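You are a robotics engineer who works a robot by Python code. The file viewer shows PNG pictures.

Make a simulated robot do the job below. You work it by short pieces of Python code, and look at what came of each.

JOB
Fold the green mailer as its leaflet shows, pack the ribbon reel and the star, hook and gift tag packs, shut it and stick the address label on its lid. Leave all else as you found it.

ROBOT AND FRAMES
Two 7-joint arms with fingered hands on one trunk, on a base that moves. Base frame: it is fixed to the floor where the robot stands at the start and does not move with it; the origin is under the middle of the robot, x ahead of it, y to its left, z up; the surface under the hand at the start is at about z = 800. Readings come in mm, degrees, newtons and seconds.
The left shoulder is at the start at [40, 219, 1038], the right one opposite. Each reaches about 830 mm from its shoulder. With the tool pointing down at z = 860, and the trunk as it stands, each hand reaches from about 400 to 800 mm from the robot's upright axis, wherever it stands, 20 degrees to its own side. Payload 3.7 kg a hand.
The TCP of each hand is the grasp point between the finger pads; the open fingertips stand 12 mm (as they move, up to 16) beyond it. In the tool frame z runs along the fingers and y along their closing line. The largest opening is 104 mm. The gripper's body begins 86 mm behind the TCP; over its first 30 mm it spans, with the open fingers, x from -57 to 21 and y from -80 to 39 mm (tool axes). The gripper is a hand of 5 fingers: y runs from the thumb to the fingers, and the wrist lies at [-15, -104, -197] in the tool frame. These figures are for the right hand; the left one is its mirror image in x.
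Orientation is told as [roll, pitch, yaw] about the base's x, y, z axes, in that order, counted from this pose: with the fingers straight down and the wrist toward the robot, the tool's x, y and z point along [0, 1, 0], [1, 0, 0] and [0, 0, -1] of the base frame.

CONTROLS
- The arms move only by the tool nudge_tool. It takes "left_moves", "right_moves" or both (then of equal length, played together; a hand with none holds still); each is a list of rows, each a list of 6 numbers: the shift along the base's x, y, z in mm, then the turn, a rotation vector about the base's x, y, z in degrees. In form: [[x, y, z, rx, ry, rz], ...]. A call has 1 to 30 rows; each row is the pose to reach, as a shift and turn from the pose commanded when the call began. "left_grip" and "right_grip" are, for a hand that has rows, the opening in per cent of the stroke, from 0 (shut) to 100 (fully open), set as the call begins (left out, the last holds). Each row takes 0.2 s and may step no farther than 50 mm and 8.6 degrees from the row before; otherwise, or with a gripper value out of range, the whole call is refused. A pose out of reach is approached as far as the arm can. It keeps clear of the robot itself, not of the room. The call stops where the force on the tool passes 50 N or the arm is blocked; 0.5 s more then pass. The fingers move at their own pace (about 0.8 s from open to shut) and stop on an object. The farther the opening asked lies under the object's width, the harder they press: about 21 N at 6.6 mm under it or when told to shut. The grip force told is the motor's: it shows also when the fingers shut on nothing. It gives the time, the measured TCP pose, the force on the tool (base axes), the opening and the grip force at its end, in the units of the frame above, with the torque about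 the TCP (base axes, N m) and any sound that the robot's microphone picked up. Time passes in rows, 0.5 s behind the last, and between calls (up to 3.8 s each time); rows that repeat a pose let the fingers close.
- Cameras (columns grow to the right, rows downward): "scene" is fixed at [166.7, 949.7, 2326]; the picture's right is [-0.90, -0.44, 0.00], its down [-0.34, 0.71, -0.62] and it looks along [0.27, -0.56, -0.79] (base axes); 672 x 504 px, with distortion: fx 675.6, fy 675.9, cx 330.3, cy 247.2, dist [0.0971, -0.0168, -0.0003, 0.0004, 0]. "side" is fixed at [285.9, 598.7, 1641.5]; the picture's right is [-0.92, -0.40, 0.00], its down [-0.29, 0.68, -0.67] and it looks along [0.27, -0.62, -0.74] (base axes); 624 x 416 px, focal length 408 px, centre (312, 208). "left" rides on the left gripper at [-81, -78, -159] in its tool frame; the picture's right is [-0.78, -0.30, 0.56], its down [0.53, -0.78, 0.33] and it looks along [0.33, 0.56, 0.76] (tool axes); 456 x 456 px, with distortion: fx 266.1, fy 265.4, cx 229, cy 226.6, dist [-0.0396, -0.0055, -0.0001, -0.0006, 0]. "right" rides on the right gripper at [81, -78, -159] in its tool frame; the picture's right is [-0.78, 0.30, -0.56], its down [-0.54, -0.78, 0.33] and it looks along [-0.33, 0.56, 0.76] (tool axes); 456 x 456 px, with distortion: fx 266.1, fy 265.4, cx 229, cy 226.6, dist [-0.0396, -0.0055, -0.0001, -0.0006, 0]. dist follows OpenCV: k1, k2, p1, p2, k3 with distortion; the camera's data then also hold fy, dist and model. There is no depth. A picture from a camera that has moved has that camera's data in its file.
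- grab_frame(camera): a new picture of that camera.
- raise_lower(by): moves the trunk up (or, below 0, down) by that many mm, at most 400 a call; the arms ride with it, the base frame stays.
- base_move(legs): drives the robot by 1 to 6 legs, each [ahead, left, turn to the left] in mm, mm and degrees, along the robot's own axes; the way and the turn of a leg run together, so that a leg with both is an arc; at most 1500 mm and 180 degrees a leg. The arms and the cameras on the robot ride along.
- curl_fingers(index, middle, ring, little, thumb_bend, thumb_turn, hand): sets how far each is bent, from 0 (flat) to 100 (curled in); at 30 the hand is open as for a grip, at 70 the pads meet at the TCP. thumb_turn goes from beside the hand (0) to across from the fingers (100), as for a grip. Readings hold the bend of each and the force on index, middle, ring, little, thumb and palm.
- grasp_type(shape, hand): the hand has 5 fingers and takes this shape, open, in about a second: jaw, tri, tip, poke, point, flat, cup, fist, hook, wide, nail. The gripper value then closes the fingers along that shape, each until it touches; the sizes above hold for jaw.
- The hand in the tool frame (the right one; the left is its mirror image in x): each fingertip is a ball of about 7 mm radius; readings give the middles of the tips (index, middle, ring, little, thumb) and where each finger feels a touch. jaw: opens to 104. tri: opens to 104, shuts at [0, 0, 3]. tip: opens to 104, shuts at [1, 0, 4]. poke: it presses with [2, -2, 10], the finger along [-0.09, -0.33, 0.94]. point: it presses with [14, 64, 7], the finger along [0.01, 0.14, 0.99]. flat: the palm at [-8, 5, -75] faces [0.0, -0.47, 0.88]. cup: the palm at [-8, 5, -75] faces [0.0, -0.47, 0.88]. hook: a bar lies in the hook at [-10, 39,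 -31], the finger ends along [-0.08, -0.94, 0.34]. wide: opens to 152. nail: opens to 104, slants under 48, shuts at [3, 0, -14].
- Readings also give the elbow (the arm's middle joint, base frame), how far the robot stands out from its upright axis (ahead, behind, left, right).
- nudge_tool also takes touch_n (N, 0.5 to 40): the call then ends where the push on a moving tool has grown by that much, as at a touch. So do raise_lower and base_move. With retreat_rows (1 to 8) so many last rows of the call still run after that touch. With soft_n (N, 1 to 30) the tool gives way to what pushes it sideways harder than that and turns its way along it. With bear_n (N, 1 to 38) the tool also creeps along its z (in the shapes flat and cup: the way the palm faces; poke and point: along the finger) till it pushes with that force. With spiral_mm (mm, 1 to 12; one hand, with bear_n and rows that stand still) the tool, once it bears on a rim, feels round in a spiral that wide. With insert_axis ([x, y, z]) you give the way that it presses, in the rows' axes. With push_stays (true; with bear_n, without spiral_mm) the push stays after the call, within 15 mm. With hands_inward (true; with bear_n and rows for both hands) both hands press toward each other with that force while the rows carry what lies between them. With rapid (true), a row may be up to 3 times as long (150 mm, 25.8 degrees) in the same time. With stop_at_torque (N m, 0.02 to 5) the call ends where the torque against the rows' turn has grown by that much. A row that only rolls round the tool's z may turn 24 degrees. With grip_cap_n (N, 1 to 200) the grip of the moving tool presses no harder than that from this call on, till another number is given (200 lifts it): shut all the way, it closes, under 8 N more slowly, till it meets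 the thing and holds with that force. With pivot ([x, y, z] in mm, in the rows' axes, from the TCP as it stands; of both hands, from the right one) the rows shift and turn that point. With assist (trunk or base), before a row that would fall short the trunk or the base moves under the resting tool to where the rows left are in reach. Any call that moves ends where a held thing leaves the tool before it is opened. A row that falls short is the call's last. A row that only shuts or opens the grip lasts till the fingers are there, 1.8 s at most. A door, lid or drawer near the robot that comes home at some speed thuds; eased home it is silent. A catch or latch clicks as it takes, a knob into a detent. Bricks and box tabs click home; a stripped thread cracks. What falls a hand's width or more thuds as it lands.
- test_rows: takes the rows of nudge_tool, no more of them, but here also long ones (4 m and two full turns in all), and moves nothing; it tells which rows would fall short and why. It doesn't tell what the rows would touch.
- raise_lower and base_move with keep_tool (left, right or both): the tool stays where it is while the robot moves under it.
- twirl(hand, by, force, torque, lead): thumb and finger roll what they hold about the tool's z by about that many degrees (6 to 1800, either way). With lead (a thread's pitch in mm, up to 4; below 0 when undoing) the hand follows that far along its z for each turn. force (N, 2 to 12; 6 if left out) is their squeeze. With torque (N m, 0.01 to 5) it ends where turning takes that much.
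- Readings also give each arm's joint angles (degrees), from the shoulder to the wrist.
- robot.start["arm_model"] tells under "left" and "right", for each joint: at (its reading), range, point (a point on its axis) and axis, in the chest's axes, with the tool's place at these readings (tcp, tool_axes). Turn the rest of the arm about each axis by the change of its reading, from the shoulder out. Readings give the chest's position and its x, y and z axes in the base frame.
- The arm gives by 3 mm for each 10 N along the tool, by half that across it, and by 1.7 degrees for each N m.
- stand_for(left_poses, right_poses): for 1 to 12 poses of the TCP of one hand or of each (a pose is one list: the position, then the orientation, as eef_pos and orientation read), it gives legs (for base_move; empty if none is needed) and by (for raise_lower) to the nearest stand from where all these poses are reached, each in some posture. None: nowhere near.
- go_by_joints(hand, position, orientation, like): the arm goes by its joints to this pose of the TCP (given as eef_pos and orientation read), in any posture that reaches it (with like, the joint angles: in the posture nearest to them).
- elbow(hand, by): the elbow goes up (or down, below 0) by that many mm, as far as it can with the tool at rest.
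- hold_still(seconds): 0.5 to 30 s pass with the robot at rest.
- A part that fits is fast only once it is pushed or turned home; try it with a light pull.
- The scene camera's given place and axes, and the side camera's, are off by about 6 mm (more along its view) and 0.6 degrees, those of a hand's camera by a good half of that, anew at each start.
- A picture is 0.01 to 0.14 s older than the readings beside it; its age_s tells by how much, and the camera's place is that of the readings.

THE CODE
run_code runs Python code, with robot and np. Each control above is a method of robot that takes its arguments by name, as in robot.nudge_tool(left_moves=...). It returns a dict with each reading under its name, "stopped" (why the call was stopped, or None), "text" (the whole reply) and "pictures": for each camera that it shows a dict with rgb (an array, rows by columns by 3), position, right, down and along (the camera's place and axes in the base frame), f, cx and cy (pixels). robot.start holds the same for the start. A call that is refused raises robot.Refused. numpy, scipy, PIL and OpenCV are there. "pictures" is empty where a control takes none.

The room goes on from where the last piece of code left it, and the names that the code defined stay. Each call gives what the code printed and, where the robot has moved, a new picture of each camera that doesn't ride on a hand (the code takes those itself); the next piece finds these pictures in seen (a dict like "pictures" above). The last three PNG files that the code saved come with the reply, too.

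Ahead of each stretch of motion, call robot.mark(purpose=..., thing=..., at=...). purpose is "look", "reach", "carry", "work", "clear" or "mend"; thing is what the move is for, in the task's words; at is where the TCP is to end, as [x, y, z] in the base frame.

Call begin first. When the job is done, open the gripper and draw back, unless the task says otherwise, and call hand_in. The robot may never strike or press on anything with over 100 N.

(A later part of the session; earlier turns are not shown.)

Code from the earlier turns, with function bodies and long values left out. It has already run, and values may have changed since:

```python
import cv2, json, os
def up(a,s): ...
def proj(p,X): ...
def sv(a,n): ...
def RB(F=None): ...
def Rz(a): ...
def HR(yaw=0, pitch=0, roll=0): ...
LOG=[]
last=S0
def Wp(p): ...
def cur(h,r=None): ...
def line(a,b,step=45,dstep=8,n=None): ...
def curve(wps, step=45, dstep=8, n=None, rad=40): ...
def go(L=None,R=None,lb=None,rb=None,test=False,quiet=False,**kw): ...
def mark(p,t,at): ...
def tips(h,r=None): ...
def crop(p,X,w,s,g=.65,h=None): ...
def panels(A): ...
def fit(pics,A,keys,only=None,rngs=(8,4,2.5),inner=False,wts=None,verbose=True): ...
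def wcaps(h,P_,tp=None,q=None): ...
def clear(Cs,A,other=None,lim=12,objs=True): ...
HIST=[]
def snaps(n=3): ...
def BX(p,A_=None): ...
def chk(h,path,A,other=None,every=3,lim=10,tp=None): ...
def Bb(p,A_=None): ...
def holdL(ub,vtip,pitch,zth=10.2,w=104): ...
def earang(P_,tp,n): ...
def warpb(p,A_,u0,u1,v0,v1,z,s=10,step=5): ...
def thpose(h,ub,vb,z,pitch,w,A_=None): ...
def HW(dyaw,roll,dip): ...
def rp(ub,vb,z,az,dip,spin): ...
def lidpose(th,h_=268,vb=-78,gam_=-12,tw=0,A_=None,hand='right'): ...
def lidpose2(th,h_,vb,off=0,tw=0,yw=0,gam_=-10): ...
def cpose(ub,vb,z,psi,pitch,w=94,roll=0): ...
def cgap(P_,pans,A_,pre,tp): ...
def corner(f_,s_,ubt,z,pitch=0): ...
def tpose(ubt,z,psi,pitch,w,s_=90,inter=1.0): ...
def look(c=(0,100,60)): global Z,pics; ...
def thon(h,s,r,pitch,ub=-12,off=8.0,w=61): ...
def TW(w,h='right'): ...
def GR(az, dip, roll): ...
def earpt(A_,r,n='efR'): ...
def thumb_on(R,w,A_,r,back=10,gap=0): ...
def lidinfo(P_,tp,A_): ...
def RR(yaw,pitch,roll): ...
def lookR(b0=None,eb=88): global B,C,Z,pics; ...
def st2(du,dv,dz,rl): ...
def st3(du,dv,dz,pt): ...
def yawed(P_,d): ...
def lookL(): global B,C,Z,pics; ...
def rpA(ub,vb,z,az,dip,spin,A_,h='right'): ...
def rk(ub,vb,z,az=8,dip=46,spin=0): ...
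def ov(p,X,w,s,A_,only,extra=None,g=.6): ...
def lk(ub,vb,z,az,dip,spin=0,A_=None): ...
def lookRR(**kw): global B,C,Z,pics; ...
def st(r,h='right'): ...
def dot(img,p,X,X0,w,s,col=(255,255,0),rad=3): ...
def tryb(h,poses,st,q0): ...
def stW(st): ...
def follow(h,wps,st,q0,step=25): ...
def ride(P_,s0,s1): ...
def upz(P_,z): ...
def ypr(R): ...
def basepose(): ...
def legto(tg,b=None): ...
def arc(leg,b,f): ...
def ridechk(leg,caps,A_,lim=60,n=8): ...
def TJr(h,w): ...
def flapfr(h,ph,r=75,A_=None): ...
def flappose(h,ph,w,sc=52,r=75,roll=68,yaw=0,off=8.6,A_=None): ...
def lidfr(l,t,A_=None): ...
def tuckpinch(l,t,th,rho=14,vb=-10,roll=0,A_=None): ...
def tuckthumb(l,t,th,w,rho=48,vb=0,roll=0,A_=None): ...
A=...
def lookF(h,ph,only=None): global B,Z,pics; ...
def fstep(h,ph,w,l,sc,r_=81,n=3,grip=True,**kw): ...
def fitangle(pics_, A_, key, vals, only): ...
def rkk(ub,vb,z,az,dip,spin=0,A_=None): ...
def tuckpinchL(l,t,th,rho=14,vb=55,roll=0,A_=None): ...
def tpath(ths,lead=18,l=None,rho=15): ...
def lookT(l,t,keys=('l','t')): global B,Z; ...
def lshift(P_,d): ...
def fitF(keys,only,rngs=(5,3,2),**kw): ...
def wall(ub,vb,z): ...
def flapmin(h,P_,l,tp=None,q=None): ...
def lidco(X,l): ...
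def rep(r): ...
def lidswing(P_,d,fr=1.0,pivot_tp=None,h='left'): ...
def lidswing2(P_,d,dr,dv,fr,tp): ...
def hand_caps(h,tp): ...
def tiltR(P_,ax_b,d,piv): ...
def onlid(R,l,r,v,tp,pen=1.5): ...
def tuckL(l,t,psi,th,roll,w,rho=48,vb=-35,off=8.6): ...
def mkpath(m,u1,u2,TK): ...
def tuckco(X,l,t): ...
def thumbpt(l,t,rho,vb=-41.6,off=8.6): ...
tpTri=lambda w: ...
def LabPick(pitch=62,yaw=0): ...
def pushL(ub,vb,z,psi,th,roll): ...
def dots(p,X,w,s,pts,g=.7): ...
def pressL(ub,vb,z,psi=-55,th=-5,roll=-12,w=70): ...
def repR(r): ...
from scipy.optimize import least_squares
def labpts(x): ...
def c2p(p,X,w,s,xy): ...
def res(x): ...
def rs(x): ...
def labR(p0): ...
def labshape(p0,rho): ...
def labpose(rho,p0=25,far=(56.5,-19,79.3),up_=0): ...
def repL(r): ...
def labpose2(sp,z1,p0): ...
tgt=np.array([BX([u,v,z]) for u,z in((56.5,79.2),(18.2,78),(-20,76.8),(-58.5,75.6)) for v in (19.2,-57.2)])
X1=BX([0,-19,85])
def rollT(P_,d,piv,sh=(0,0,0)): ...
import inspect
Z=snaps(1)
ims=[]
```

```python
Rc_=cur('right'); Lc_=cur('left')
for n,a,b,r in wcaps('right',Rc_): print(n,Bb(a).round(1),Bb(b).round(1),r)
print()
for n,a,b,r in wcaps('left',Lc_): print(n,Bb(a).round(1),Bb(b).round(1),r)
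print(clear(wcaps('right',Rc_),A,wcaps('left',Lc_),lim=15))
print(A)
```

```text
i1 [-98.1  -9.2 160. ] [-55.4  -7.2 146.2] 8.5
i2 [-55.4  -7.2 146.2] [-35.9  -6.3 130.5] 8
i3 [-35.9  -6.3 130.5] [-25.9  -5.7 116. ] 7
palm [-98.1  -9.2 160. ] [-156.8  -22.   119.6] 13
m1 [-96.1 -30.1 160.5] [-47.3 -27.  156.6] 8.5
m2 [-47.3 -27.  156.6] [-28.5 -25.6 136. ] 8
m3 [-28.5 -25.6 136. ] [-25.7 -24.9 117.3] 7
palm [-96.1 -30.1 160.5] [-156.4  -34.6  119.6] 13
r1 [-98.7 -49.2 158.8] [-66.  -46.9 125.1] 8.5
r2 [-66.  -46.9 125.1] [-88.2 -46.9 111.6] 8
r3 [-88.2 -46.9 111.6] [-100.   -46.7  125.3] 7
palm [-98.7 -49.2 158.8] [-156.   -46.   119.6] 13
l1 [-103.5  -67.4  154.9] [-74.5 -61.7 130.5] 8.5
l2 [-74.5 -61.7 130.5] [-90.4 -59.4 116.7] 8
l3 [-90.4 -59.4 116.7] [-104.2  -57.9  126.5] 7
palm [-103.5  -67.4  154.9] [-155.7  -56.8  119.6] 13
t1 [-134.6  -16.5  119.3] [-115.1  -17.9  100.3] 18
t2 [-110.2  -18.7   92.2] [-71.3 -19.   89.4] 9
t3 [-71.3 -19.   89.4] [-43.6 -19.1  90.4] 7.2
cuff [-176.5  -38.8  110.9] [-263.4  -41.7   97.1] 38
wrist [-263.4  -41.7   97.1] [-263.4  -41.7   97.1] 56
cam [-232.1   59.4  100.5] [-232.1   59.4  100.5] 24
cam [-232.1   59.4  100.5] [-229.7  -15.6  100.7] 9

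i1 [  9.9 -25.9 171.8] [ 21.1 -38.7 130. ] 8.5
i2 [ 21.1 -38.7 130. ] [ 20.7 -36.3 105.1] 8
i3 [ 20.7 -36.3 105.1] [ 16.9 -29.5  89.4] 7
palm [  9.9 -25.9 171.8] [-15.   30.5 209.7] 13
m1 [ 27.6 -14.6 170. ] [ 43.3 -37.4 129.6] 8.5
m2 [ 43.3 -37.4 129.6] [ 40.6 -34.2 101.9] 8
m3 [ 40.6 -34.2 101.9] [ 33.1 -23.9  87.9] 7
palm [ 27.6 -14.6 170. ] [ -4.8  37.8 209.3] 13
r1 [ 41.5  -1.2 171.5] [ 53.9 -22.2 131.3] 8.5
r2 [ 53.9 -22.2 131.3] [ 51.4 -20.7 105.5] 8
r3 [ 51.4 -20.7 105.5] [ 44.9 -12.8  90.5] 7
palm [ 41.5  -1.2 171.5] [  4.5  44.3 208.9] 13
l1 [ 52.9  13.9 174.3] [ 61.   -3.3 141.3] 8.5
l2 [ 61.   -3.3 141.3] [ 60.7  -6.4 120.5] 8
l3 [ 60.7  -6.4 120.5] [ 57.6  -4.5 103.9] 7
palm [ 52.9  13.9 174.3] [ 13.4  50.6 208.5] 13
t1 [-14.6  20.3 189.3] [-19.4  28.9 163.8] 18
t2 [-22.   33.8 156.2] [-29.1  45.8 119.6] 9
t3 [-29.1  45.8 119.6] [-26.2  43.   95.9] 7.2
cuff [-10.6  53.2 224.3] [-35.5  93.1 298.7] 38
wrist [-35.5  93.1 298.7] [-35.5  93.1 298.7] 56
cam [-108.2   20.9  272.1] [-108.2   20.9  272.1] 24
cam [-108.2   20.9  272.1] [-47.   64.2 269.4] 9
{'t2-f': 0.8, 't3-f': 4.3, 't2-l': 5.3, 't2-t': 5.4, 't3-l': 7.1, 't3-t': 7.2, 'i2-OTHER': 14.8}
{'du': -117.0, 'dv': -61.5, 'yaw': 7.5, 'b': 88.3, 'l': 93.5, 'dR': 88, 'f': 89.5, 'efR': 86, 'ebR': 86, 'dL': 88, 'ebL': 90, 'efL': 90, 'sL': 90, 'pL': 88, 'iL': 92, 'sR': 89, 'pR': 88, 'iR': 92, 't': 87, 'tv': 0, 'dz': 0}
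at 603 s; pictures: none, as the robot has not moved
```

```python
piv=BX([-39.6,-18.6,95.6])
Rp=[rollT(Rc_,d,piv,sh) for d,sh in [(7,(-.5,0,0)),(14,(-1.5,0,-.5)),(20,(-3.5,0,-1.5)),(22,(-7,0,-2.5)),(22,(-12,0,-3)),(22,(-18,0,-3)),(22,(-25,0,-2))]]
Rp=line(Rc_,Rp[0],n=1)+Rp[1:]
tpR=np.array(last['right_fingertips'])
for P_ in Rp:
    print(Bb(P_[0]).round(1),ypr(P_[1]),[Bb(P_[0]+P_[1]@tpR[i]).round(1).tolist() for i in (0,4)],clear(wcaps('right',P_),A,wcaps('left',Lc_),lim=12))
print(go(R=Rp,test=True))
mark('work','address label',Lc_[0]+[0,0,-3])
r=go(L=[Lc_]*3,bear_n=6,push_stays=True,quiet=True); repL(r); repR(r)
```

```text
[-41.2 -19.5  99.7] [ 9. 56.  0.] [[-24.1, -5.7, 114.2], [-44.8, -19.1, 90.9]] {'t2-f': 5.1, 't3-f': 7.2, 't3-l': 7.8, 't2-l': 9.3, 't2-t': 9.3, 't3-t': 11.0}
[-41.7 -19.5  99.3] [ 9. 49.  0.] [[-22.9, -5.7, 111.6], [-46.3, -19.1, 91.0]] {'t3-l': 7.9, 't2-f': 8.3, 't3-f': 10.1, 'i1-OTHER': 10.1, 'i2-OTHER': 10.4}
[-43.3 -19.5  98.3] [ 9. 43.  1.] [[-23.3, -5.7, 108.6], [-48.7, -19.1, 90.6]] {'t3-l': 7.6, 'i1-OTHER': 8.6, 'i2-OTHER': 9.1, 't2-f': 10.2, 'm1-OTHER': 11.8, 't3-f': 11.9}
[-46.6 -19.5  97.3] [ 9. 41.  1.] [[-26.3, -5.7, 106.9], [-52.3, -19.1, 89.8]] {'t3-l': 6.9, 'i1-OTHER': 9.9, 't2-f': 10.1, 'i2-OTHER': 10.4, 't3-f': 10.7}
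[-51.6 -19.5  96.8] [ 9. 41.  1.] [[-31.3, -5.7, 106.4], [-57.3, -19.1, 89.3]] {'t3-l': 6.5, 't3-f': 8.5, 't2-f': 10.1, 't3-t': 11.1}
[-57.6 -19.5  96.8] [ 9. 41.  1.] [[-37.3, -5.7, 106.4], [-63.3, -19.1, 89.3]] {'t3-f': 6.5, 't3-l': 6.7, 't3-t': 9.1}
[-64.6 -19.5  97.8] [ 9. 41.  1.] [[-44.3, -5.7, 107.4], [-70.3, -19.1, 90.3]] {'t3-f': 5.0, 't3-l': 7.9, 't3-t': 8.1}
every row is in reach
right fingertips at the last pose, as now bent (base frame): [[420.0, 11.0, 910.0], [417.0, -8.0, 911.0], [348.0, -17.0, 947.0], [343.0, -27.0, 950.0], [392.0, 3.0, 893.0]]
604.0 None [0.1, 4.5, 0.1, 0.1, 0.1, 0.0] [ 0.8 -0.6  4.8] [[17.8, -29.3, 88.5], [31.6, -20.0, 87.2], [45.8, -12.5, 89.8], [58.4, -4.2, 103.2], [-25.3, 43.3, 94.5]] []
604.0 None [-155.1  -85.9  101.3] 18.6 0.1 [0.1, 0.0, 0.1, 0.0, 0.4, 0.0] [ 0.2 -0.5 -0.1] [-0.02, 0.01, 0.0] [None, None, None, None, [0.2, -3.7, 3.1]] []
at 604 s; pictures: scene, side
```

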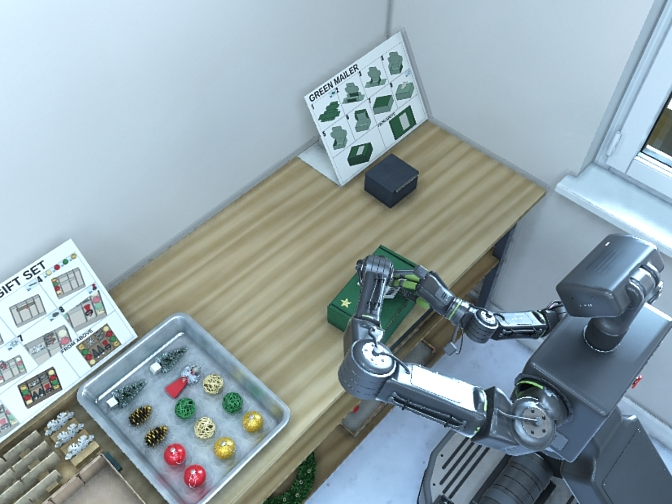

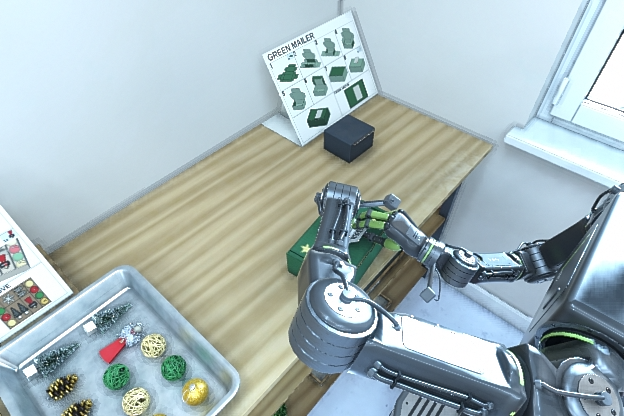

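```python
Rc2=cur('right'); print(Bb(Rc2[0]))
mark('clear','address label',Rp[-1][0])
r=go(R=Rp,touch_n=4,quiet=True); repL(r); repR(r)
print([Bb(t).round(1).tolist() for t in tips('right')],ypr(cur('right')[1]))
Z=snaps(1)
sv(np.hstack([dots(Z['left'],X1,228,4,tgt),dots(Z['right'],X1,182.4,5,tgt)]),'a.png')
sv(np.hstack([dots(Z['side'],X1,152,6,tgt),dots(Z['scene'],X1,152,6,tgt)]),'b.png')
```

```text
[-40.94882465 -19.22939359 101.3       ]
605.6 stopped in row 6 (right hand): the force on the tool changed by as much as was asked; the commanded pose now lies on the row's line, as far along as the tool got [0.1, 7.4, 0.0, 0.0, 0.0, 0.0] [-2.6  0.3  6.8] [[17.5, -29.5, 87.4], [31.3, -20.2, 86.0], [45.6, -12.8, 88.7], [58.1, -4.5, 102.1], [-25.4, 43.3, 93.1]] []
605.6 stopped in row 6 (right hand): the force on the tool changed by as much as was asked; the commanded pose now lies on the row's line, as far along as the tool got [-161.6  -87.3   96.6] 18.0 0.1 [0.0, 0.0, 0.0, 0.1, 0.0, 0.0] [0.3 0.2 0. ] [0.01, 0.01, 0.03] None []
[[-27.3, -5.8, 106.1], [-26.5, -25.0, 107.3], [-92.2, -47.1, 142.6], [-95.6, -58.3, 145.4], [-52.7, -19.5, 90.3]] [ 9. 41.  0.]
at 606 s; pictures: scene, side, a.png, b.png
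```

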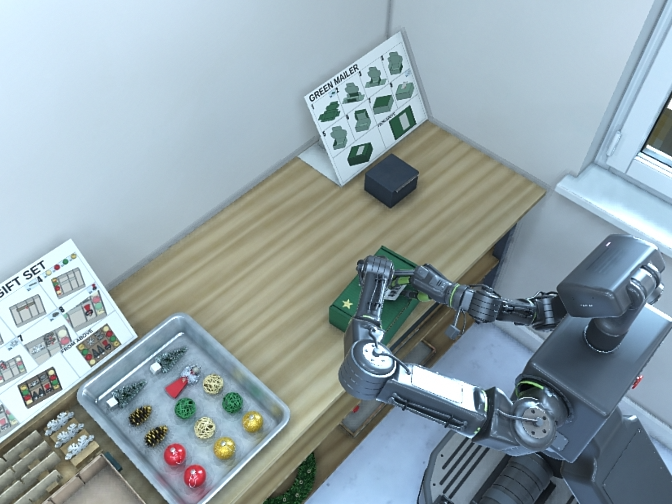

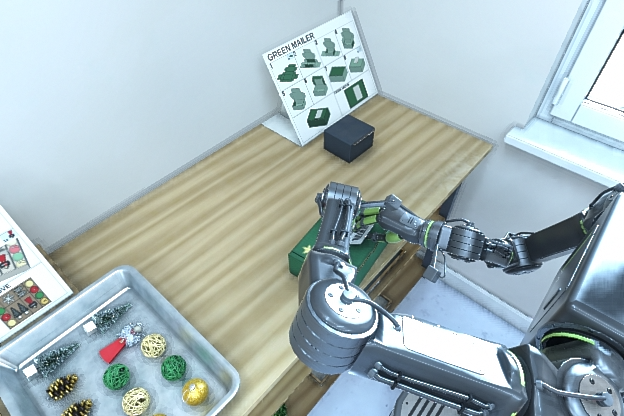

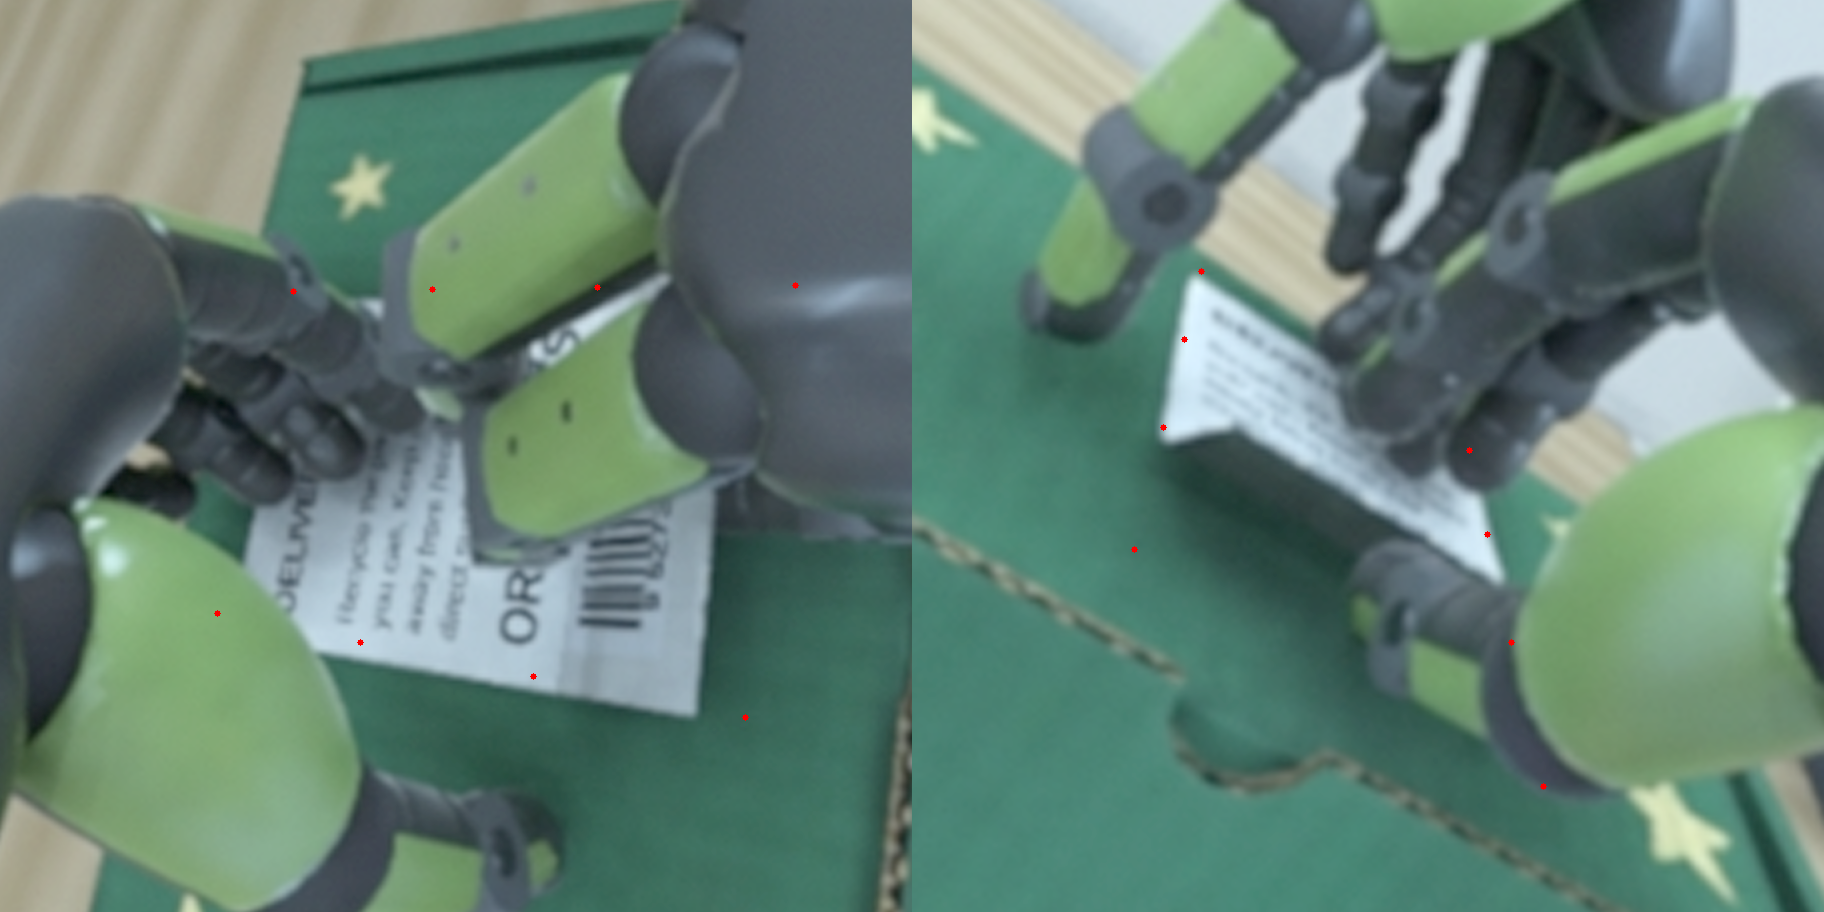

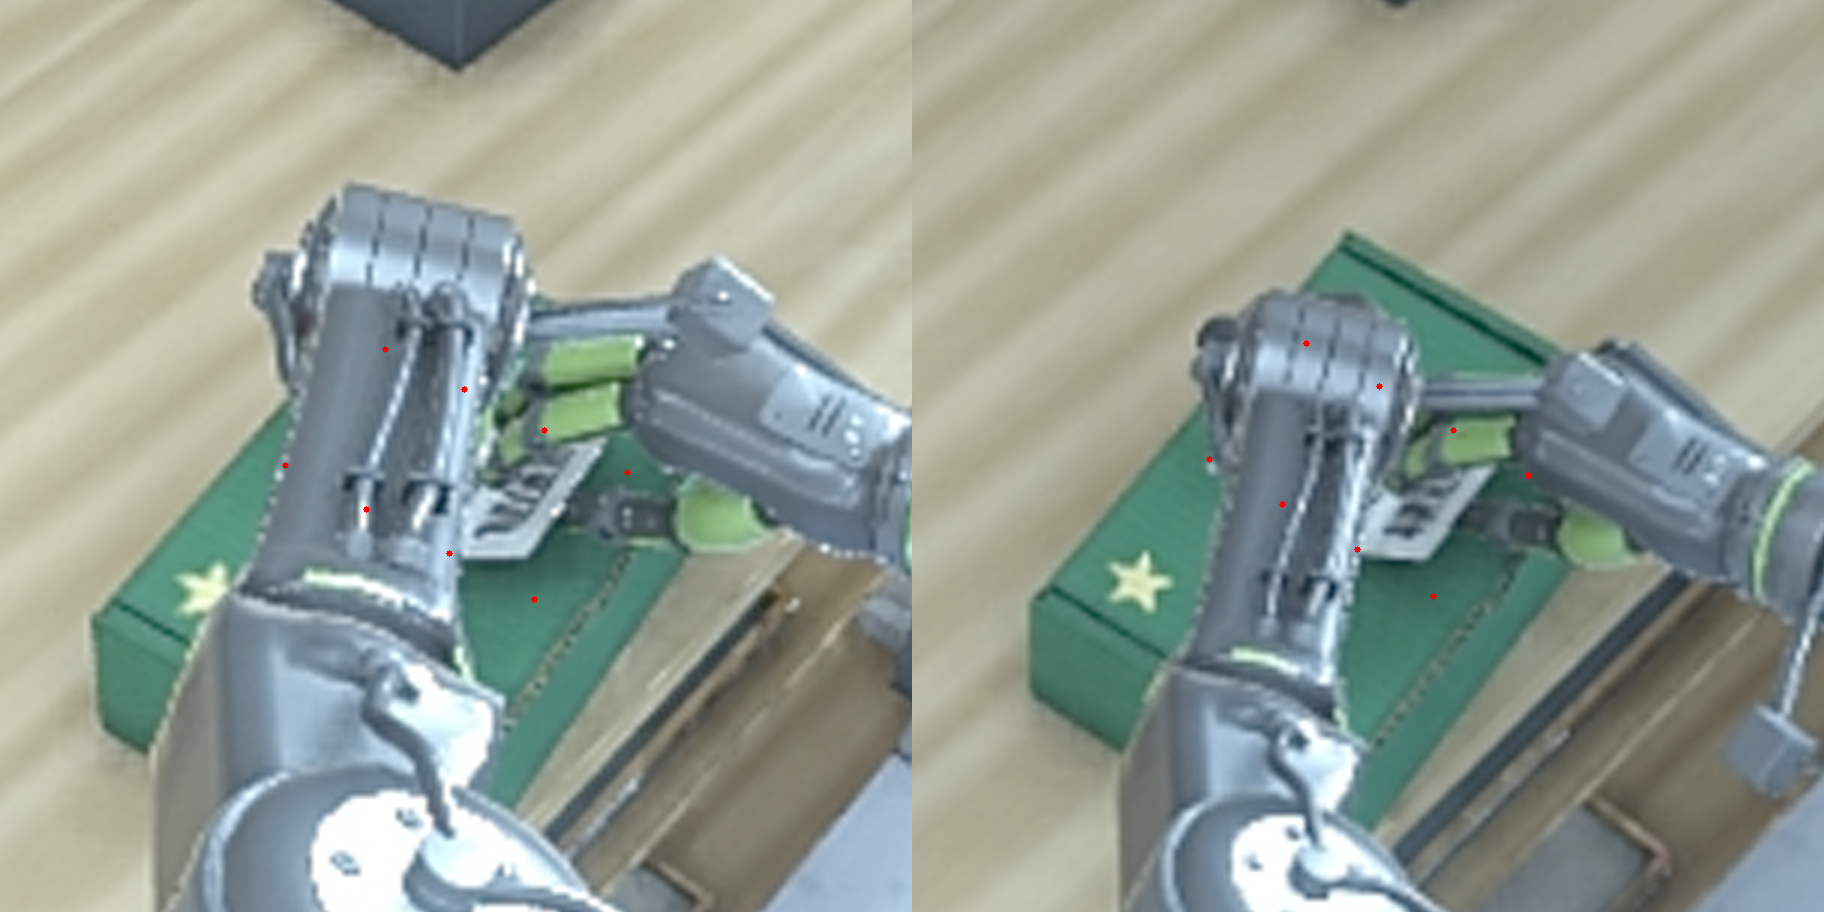

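```python
Z=snaps(3)
Xt=BX([-50,-19,92])
def cr(c,w,s): return crop(Z[c],Xt,w,s,g=.55)
sv(np.hstack([cr('right',91.2,10),cr('left',152,6)]),'a.png')
sv(np.hstack([cr('side',57,16),cr('scene',57,16)]),'b.png')
```

```text
at 606 s; pictures: a.png, b.png
```

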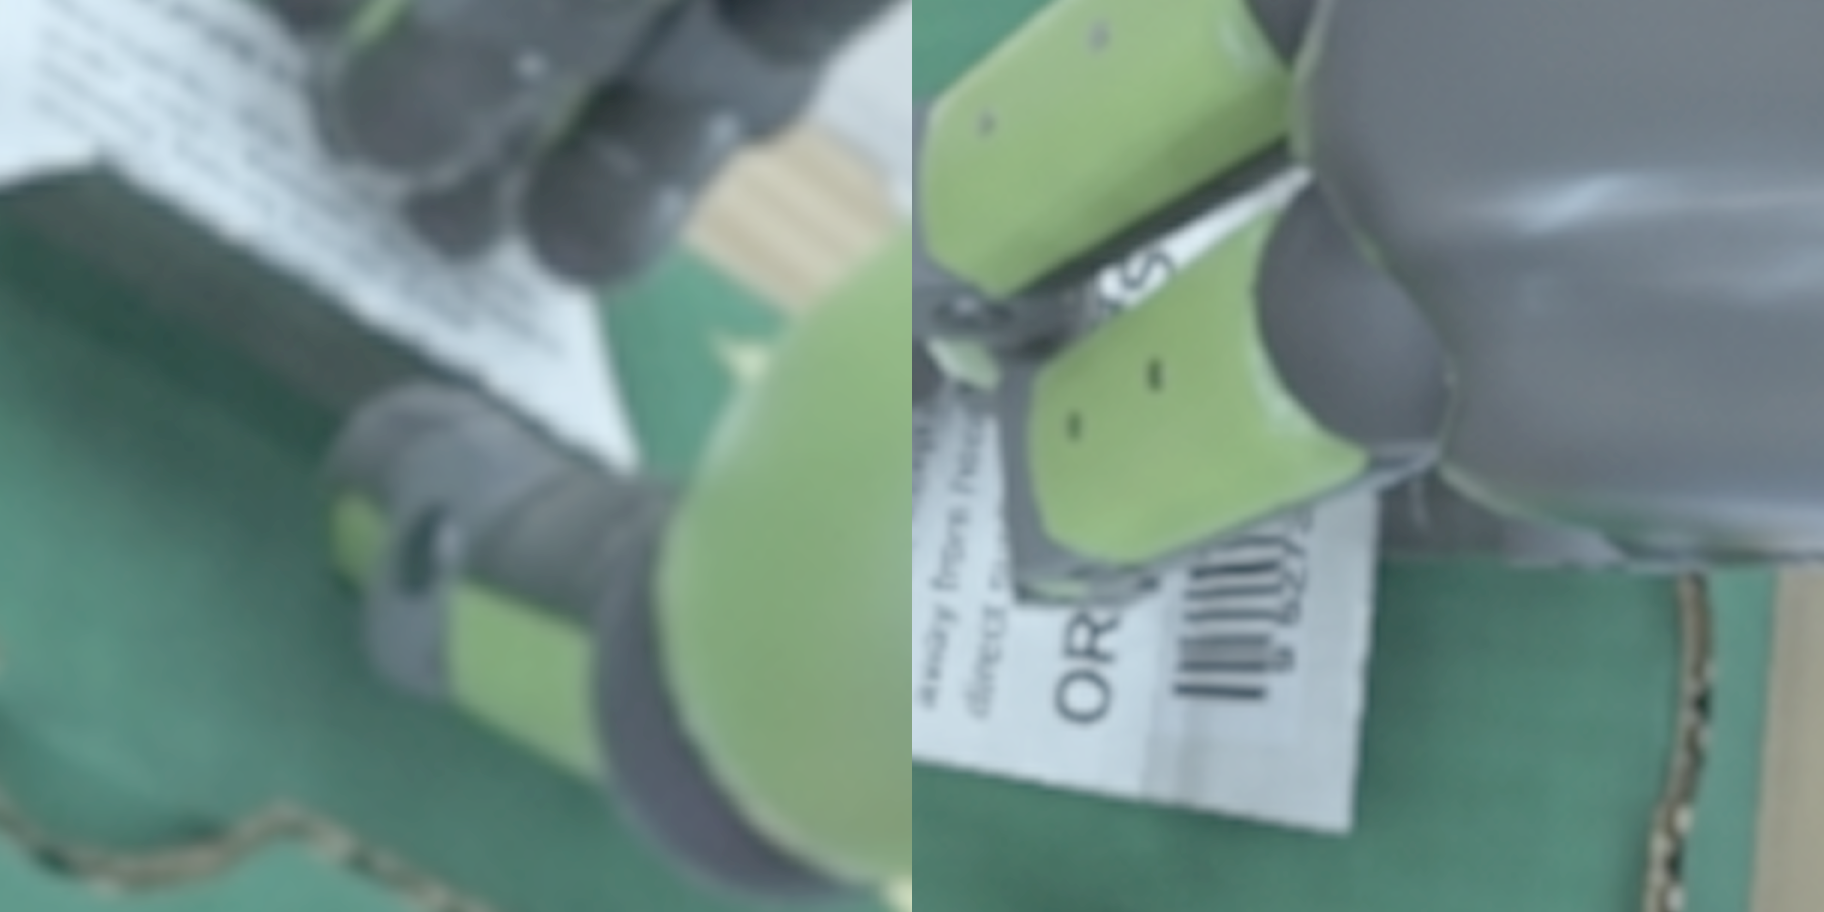

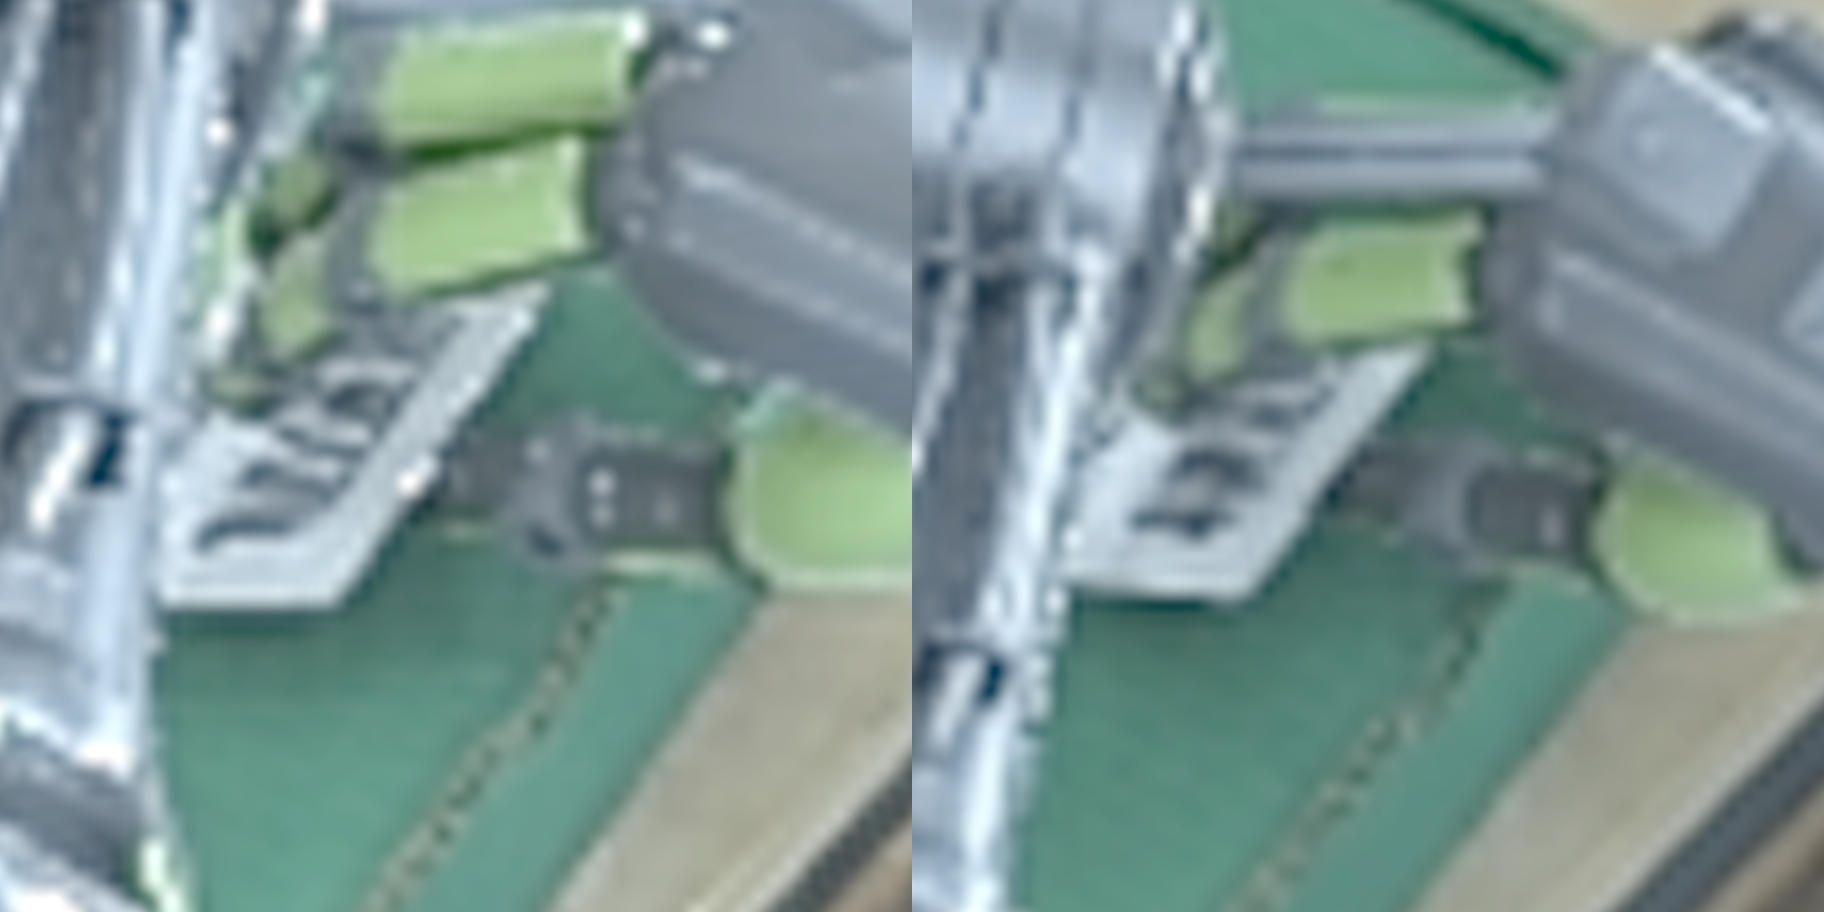

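```python
def uvc(p,X,w,s,px): return proj(p,Wp(X))-w/2+np.array(px,float)/s
def tri3(obs,x0):
    so=least_squares(lambda x:np.concatenate([proj(p,Wp(x))-uv for p,uv in obs]),x0); return so.x,so.fun
c1,f1=tri3([(Z['right'],uvc(Z['right'],Xt,91.2,10,(103,153))),(Z['left'],uvc(Z['left'],Xt,152,6,(438,833)))],Xt)
print(Bb(c1).round(1),f1.round(1))
c2,f2=tri3([(Z['right'],uvc(Z['right'],X1,182.4,5,(1164-912,441))),(Z['left'],uvc(Z['left'],Xt,152,6,(231,795)))],Xt)
print(Bb(c2).round(1),f2.round(1))
c3,f3=tri3([(Z['right'],uvc(Z['right'],Xt,91.2,10,(103,153))),(Z['side'],uvc(Z['side'],Xt,57,16,(340,605))),(Z['scene'],uvc(Z['scene'],Xt,57,16,(335,598)))],Xt)
print(Bb(c3).round(1),f3.round(1))
print(np.linalg.norm(c1-c2),np.degrees(np.arctan2((c1-c2)[2],np.hypot(*(c1-c2)[:2]))))
print(list(panels(A).keys()))
A2=fitF(['du','dv','yaw'],['l','sL','f'])
A3=fit([Z['left'],Z['right']],A,['du','dv','yaw'],only=['l','f'],rngs=(8,5,3))
```

```text
[-56.3  19.7 100.3] [-1.1 -1.   0.6 -1.2]
[-24.   20.1  77.9] [-1.  -1.   0.5 -1.1]
[-50.7  17.5  97.7] [-0.2 -0.   0.1 -0.4  0.3 -0.2]
39.26376515890017 34.78721555495852
['base', 'f', 'b', 'l', 't', 'efL', 'ebL', 'dL', 'sL', 'pL', 'iL', 'efR', 'ebR', 'dR', 'sR', 'pR', 'iR']
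fit {'du': (-117.8, 0.3), 'dv': (-58.5, 0.7), 'yaw': (7.5, 0.3)} n [39, 32] med 0.24
fit {'du': (-125.5, 0.3), 'dv': (-49.2, 0.3), 'yaw': (7.4, 0.3)} n [27, 37] med 0.27
at 606 s; pictures: none, as the robot has not moved
```

```python
Rc_=cur('right'); Lc_=cur('left'); tpR=np.array(last['right_fingertips']); th0=Rc_[0]+Rc_[1]@tpR[4]; print(Bb(th0))
Am={**A,'du':A['du']-4.5}
seq=[(3,(-1.0,0,-1.2)),(6,(-2.0,0,-2.4)),(9,(-2.9,0,-3.6)),(12,(-3.7,0,-4.8)),(13,(-5.2,0,-5)),(13,(-7,0,-5)),(13,(-9,0,-5)),(13,(-12,0,-4.5)),(13,(-16,0,-3.5))]
Rp=[rollT(Rc_,d,th0,sh) for d,sh in seq]
for P_ in Rp:
    print(Bb(P_[0]).round(1),ypr(P_[1]),[Bb(P_[0]+P_[1]@tpR[i]).round(1).tolist() for i in (0,4)],clear(wcaps('right',P_),Am,wcaps('left',Lc_),lim=9))
print(go(R=Rp,test=True))
```

```text
[-52.71954327 -19.50931869  90.31498183]
[-48.2 -19.7  95.1] [ 9. 38.  1.] [[-27.5, -5.8, 103.6], [-53.7, -19.5, 89.1]] {'t3-l': 6.1}
[-48.9 -19.7  93.6] [ 9. 35.  1.] [[-27.8, -5.8, 101.0], [-54.7, -19.5, 87.9]] {'t3-l': 4.9}
[-49.5 -19.7  92.1] [ 9. 32.  1.] [[-28.1, -5.8, 98.4], [-55.6, -19.5, 86.7]] {'t3-l': 3.8}
[-50.1 -19.7  90.6] [ 9. 29.  1.] [[-28.3, -5.8, 95.7], [-56.4, -19.5, 85.5]] {'t3-l': 2.6}
[-51.5 -19.7  90.3] [ 9. 28.  1.] [[-29.6, -5.8, 95.0], [-57.9, -19.5, 85.3]] {'t3-l': 2.4}
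[-53.3 -19.7  90.3] [ 9. 28.  1.] [[-31.4, -5.8, 95.0], [-59.7, -19.5, 85.3]] {'t3-l': 2.5}
[-55.3 -19.7  90.3] [ 9. 28.  1.] [[-33.4, -5.8, 95.0], [-61.7, -19.5, 85.3]] {'t3-l': 2.6, 't3-f': 8.2}
[-58.3 -19.7  90.8] [ 9. 28.  1.] [[-36.4, -5.8, 95.5], [-64.7, -19.5, 85.8]] {'t3-l': 3.2, 't3-f': 7.0, 't3-t': 7.9}
[-62.3 -19.7  91.8] [ 9. 28.  1.] [[-40.4, -5.8, 96.5], [-68.7, -19.5, 86.8]] {'t3-l': 4.3, 't3-f': 5.7, 't3-t': 6.6}
every row is in reach
right fingertips at the last pose, as now bent (base frame): [[424.0, 10.0, 898.0], [422.0, -9.0, 898.0], [362.0, -20.0, 948.0], [358.0, -30.0, 952.0], [394.0, 3.0, 887.0]]
at 606 s; pictures: scene, side
```

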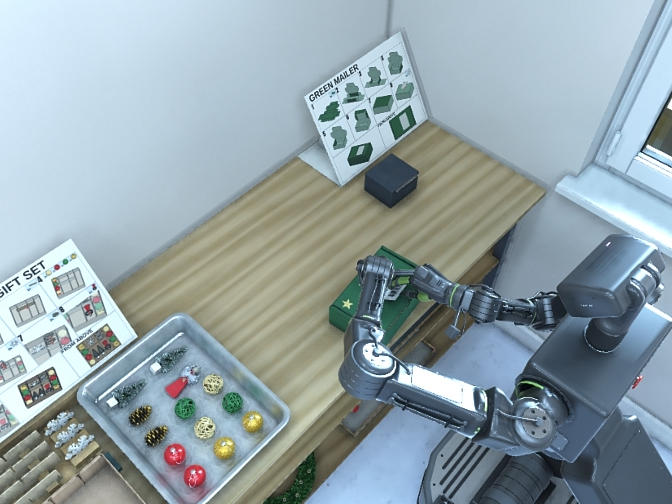

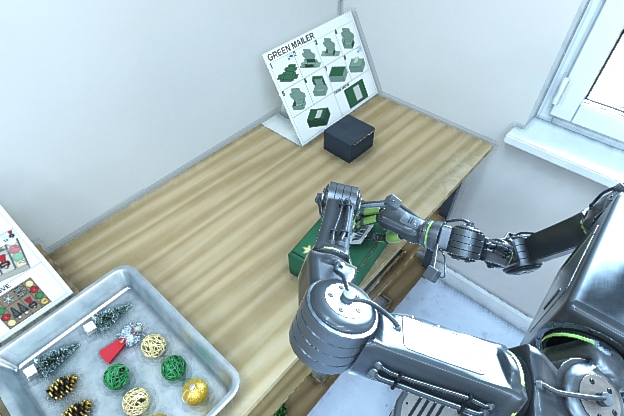

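```python
mark('clear','address label',Rp[-1][0])
r=go(R=Rp,touch_n=3,quiet=True); repL(r); repR(r)
print([Bb(t).round(1).tolist() for t in tips('right')],ypr(cur('right')[1]))
Z=snaps(2)
sv(np.hstack([dots(Z['left'],X1,228,4,tgt),dots(Z['right'],X1,182.4,5,tgt)]),'a.png')
sv(np.hstack([dots(Z['side'],X1,152,6,tgt),dots(Z['scene'],X1,152,6,tgt)]),'b.png')
```

```text
607.9 None [0.0, 6.9, 0.0, 0.1, 0.1, 0.0] [-1.9  0.6  5.5] [[16.7, -28.4, 88.5], [29.9, -19.9, 87.9], [44.7, -11.7, 89.8], [57.3, -3.4, 103.2], [-26.2, 44.4, 94.2]] []
607.9 None [-175.9  -89.    92.5] 22.3 0.1 [0.0, 0.1, 0.1, 0.0, 0.0, 0.0] [-0.1  0.3 -0.7] [0.0, 0.01, -0.02] None []
[[-33.8, -12.0, 100.3], [-37.2, -29.8, 100.8], [-95.3, -46.8, 147.3], [-98.1, -57.9, 150.7], [-68.4, -19.3, 87.5]] [ 9. 28.  1.]
at 608 s; pictures: scene, side, a.png, b.png
```

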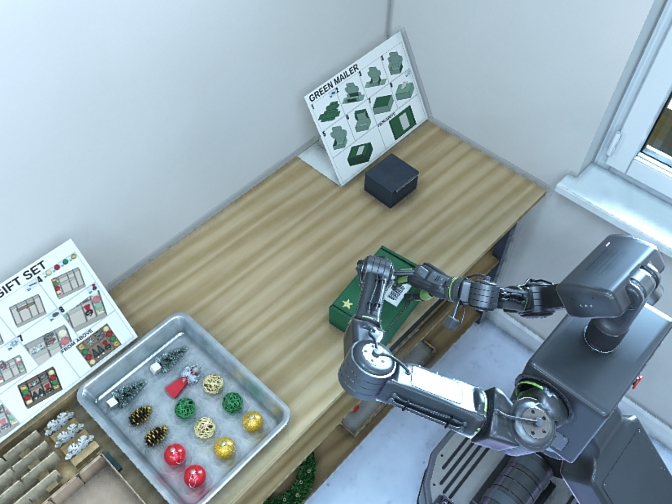

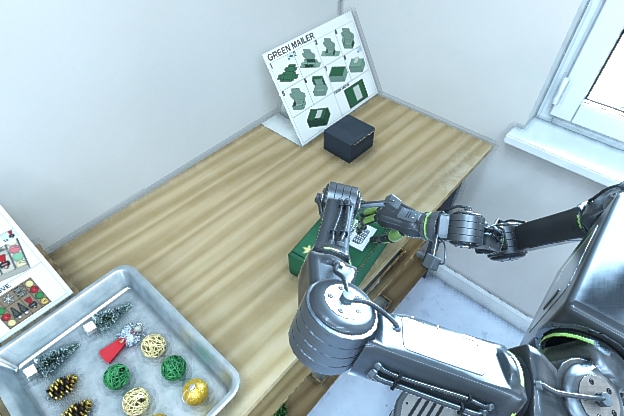

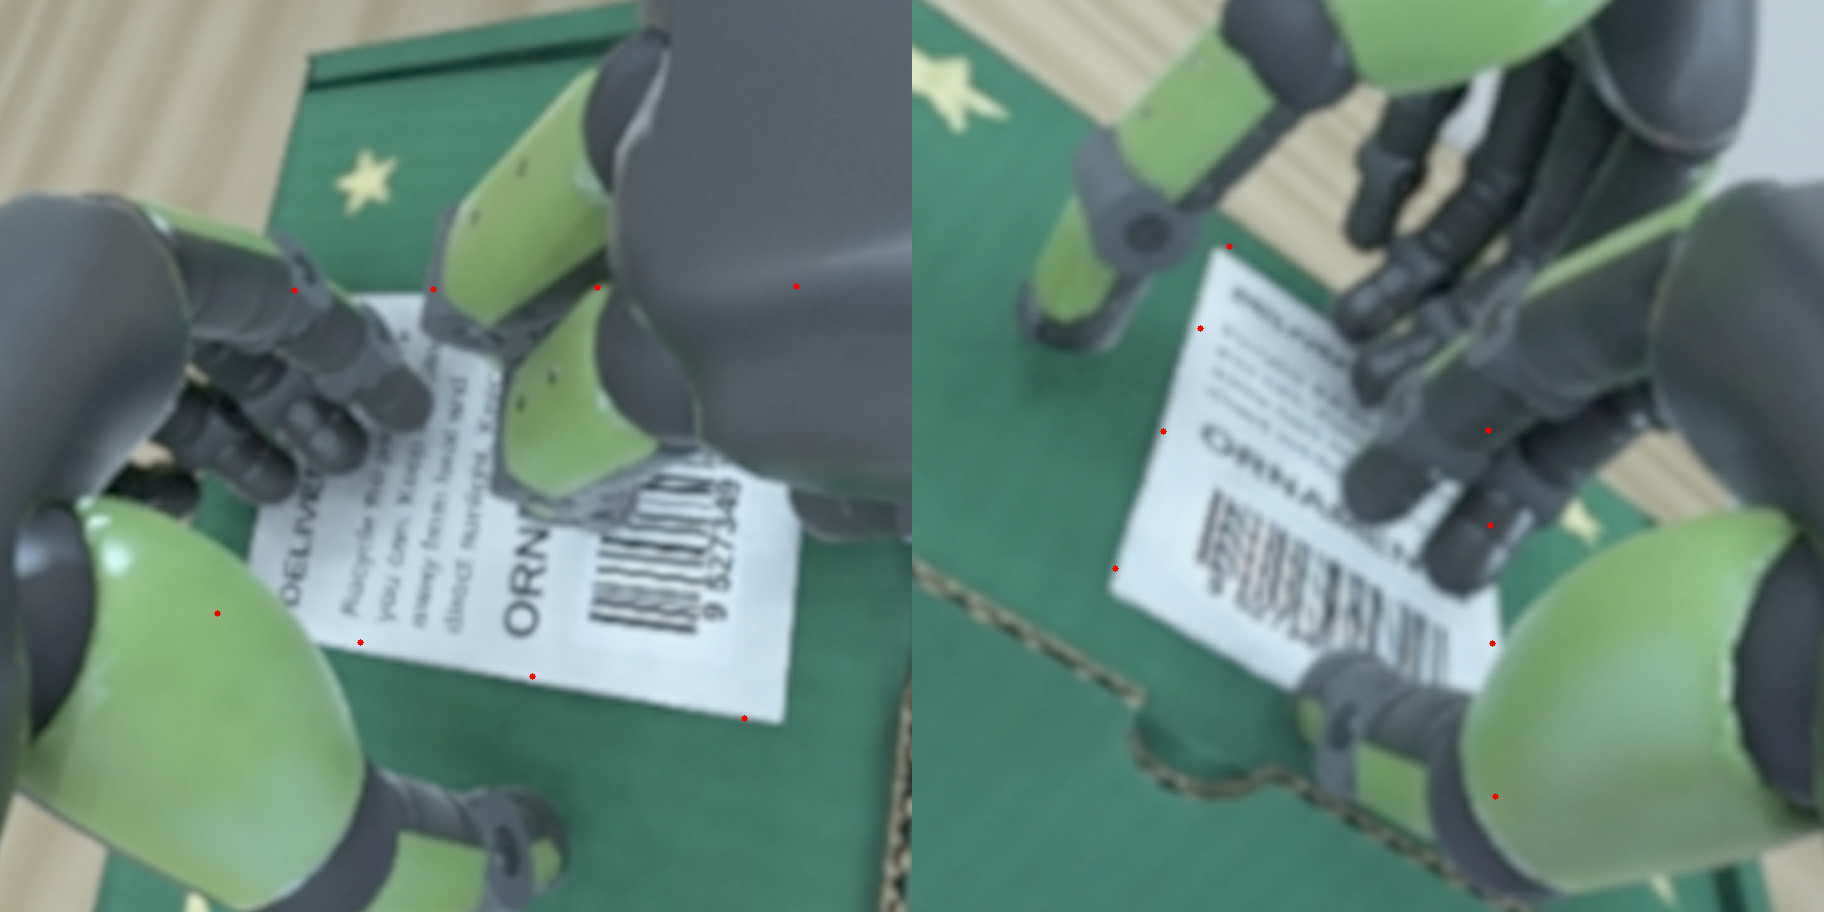

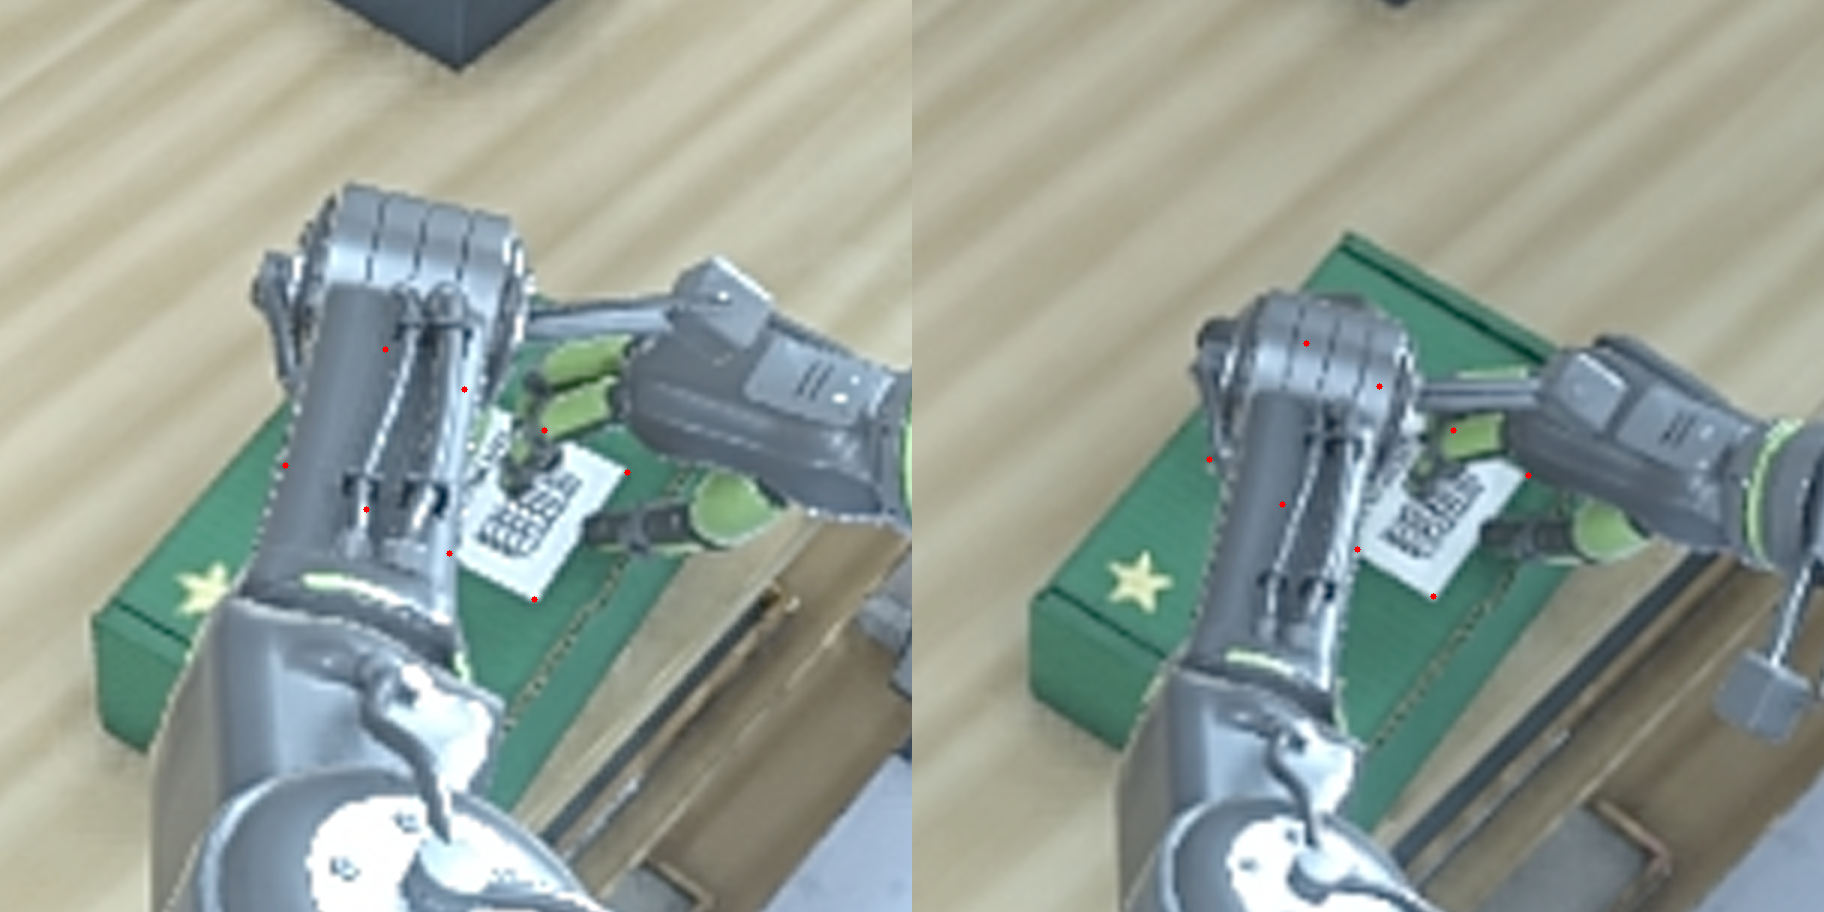

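```python
A_old=dict(A)
A={**A,'du':A['du']-4.5,'dv':A['dv']-.5}
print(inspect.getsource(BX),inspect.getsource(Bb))
print(Bb(cur('left')[0]),[Bb(t).round(1).tolist() for t in tips('left')])
Rc_=cur('right'); Lc_=cur('left')
Rmid=(Rc_[0]+Rz(A['yaw'])@np.array([-70,-45,55.]),HR(9,36,0))
Rend=(np.array([-290,-290,200.]),HR(5,40,0))
R1=curve([Rc_,lshift(Rc_,(-6,0,22)),Rmid],n=4,rad=15)
R2=line(Rmid,Rend,n=6)
chk('right',R1+R2,A,other=[Lc_],every=1,lim=15)
print(go(R=R1+R2,test=True))
```

```text
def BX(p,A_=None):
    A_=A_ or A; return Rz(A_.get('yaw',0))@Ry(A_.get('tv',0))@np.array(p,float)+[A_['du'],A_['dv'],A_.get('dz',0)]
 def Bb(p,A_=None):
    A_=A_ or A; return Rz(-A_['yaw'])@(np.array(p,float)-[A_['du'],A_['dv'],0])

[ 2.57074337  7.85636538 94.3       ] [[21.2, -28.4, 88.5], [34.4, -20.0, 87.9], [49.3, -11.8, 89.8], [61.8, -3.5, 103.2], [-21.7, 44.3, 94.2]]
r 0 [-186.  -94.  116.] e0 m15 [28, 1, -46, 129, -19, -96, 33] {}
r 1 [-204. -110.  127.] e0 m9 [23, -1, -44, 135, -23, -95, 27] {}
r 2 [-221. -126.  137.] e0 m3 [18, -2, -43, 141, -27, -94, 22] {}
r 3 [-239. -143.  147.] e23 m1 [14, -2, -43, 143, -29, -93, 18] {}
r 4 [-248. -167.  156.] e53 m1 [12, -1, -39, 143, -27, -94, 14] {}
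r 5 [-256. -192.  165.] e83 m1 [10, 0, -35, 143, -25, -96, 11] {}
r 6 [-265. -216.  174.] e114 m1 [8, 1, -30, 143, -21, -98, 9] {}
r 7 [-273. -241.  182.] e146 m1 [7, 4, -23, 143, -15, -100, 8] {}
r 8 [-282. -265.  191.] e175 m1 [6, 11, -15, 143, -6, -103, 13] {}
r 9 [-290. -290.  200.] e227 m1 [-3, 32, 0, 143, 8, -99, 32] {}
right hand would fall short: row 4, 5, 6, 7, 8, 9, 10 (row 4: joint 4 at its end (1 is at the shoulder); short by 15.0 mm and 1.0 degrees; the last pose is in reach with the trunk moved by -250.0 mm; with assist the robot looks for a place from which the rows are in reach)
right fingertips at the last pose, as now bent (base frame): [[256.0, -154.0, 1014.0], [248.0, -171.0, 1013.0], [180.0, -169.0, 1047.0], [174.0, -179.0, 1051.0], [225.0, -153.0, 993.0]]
at 608 s; pictures: scene, side
```

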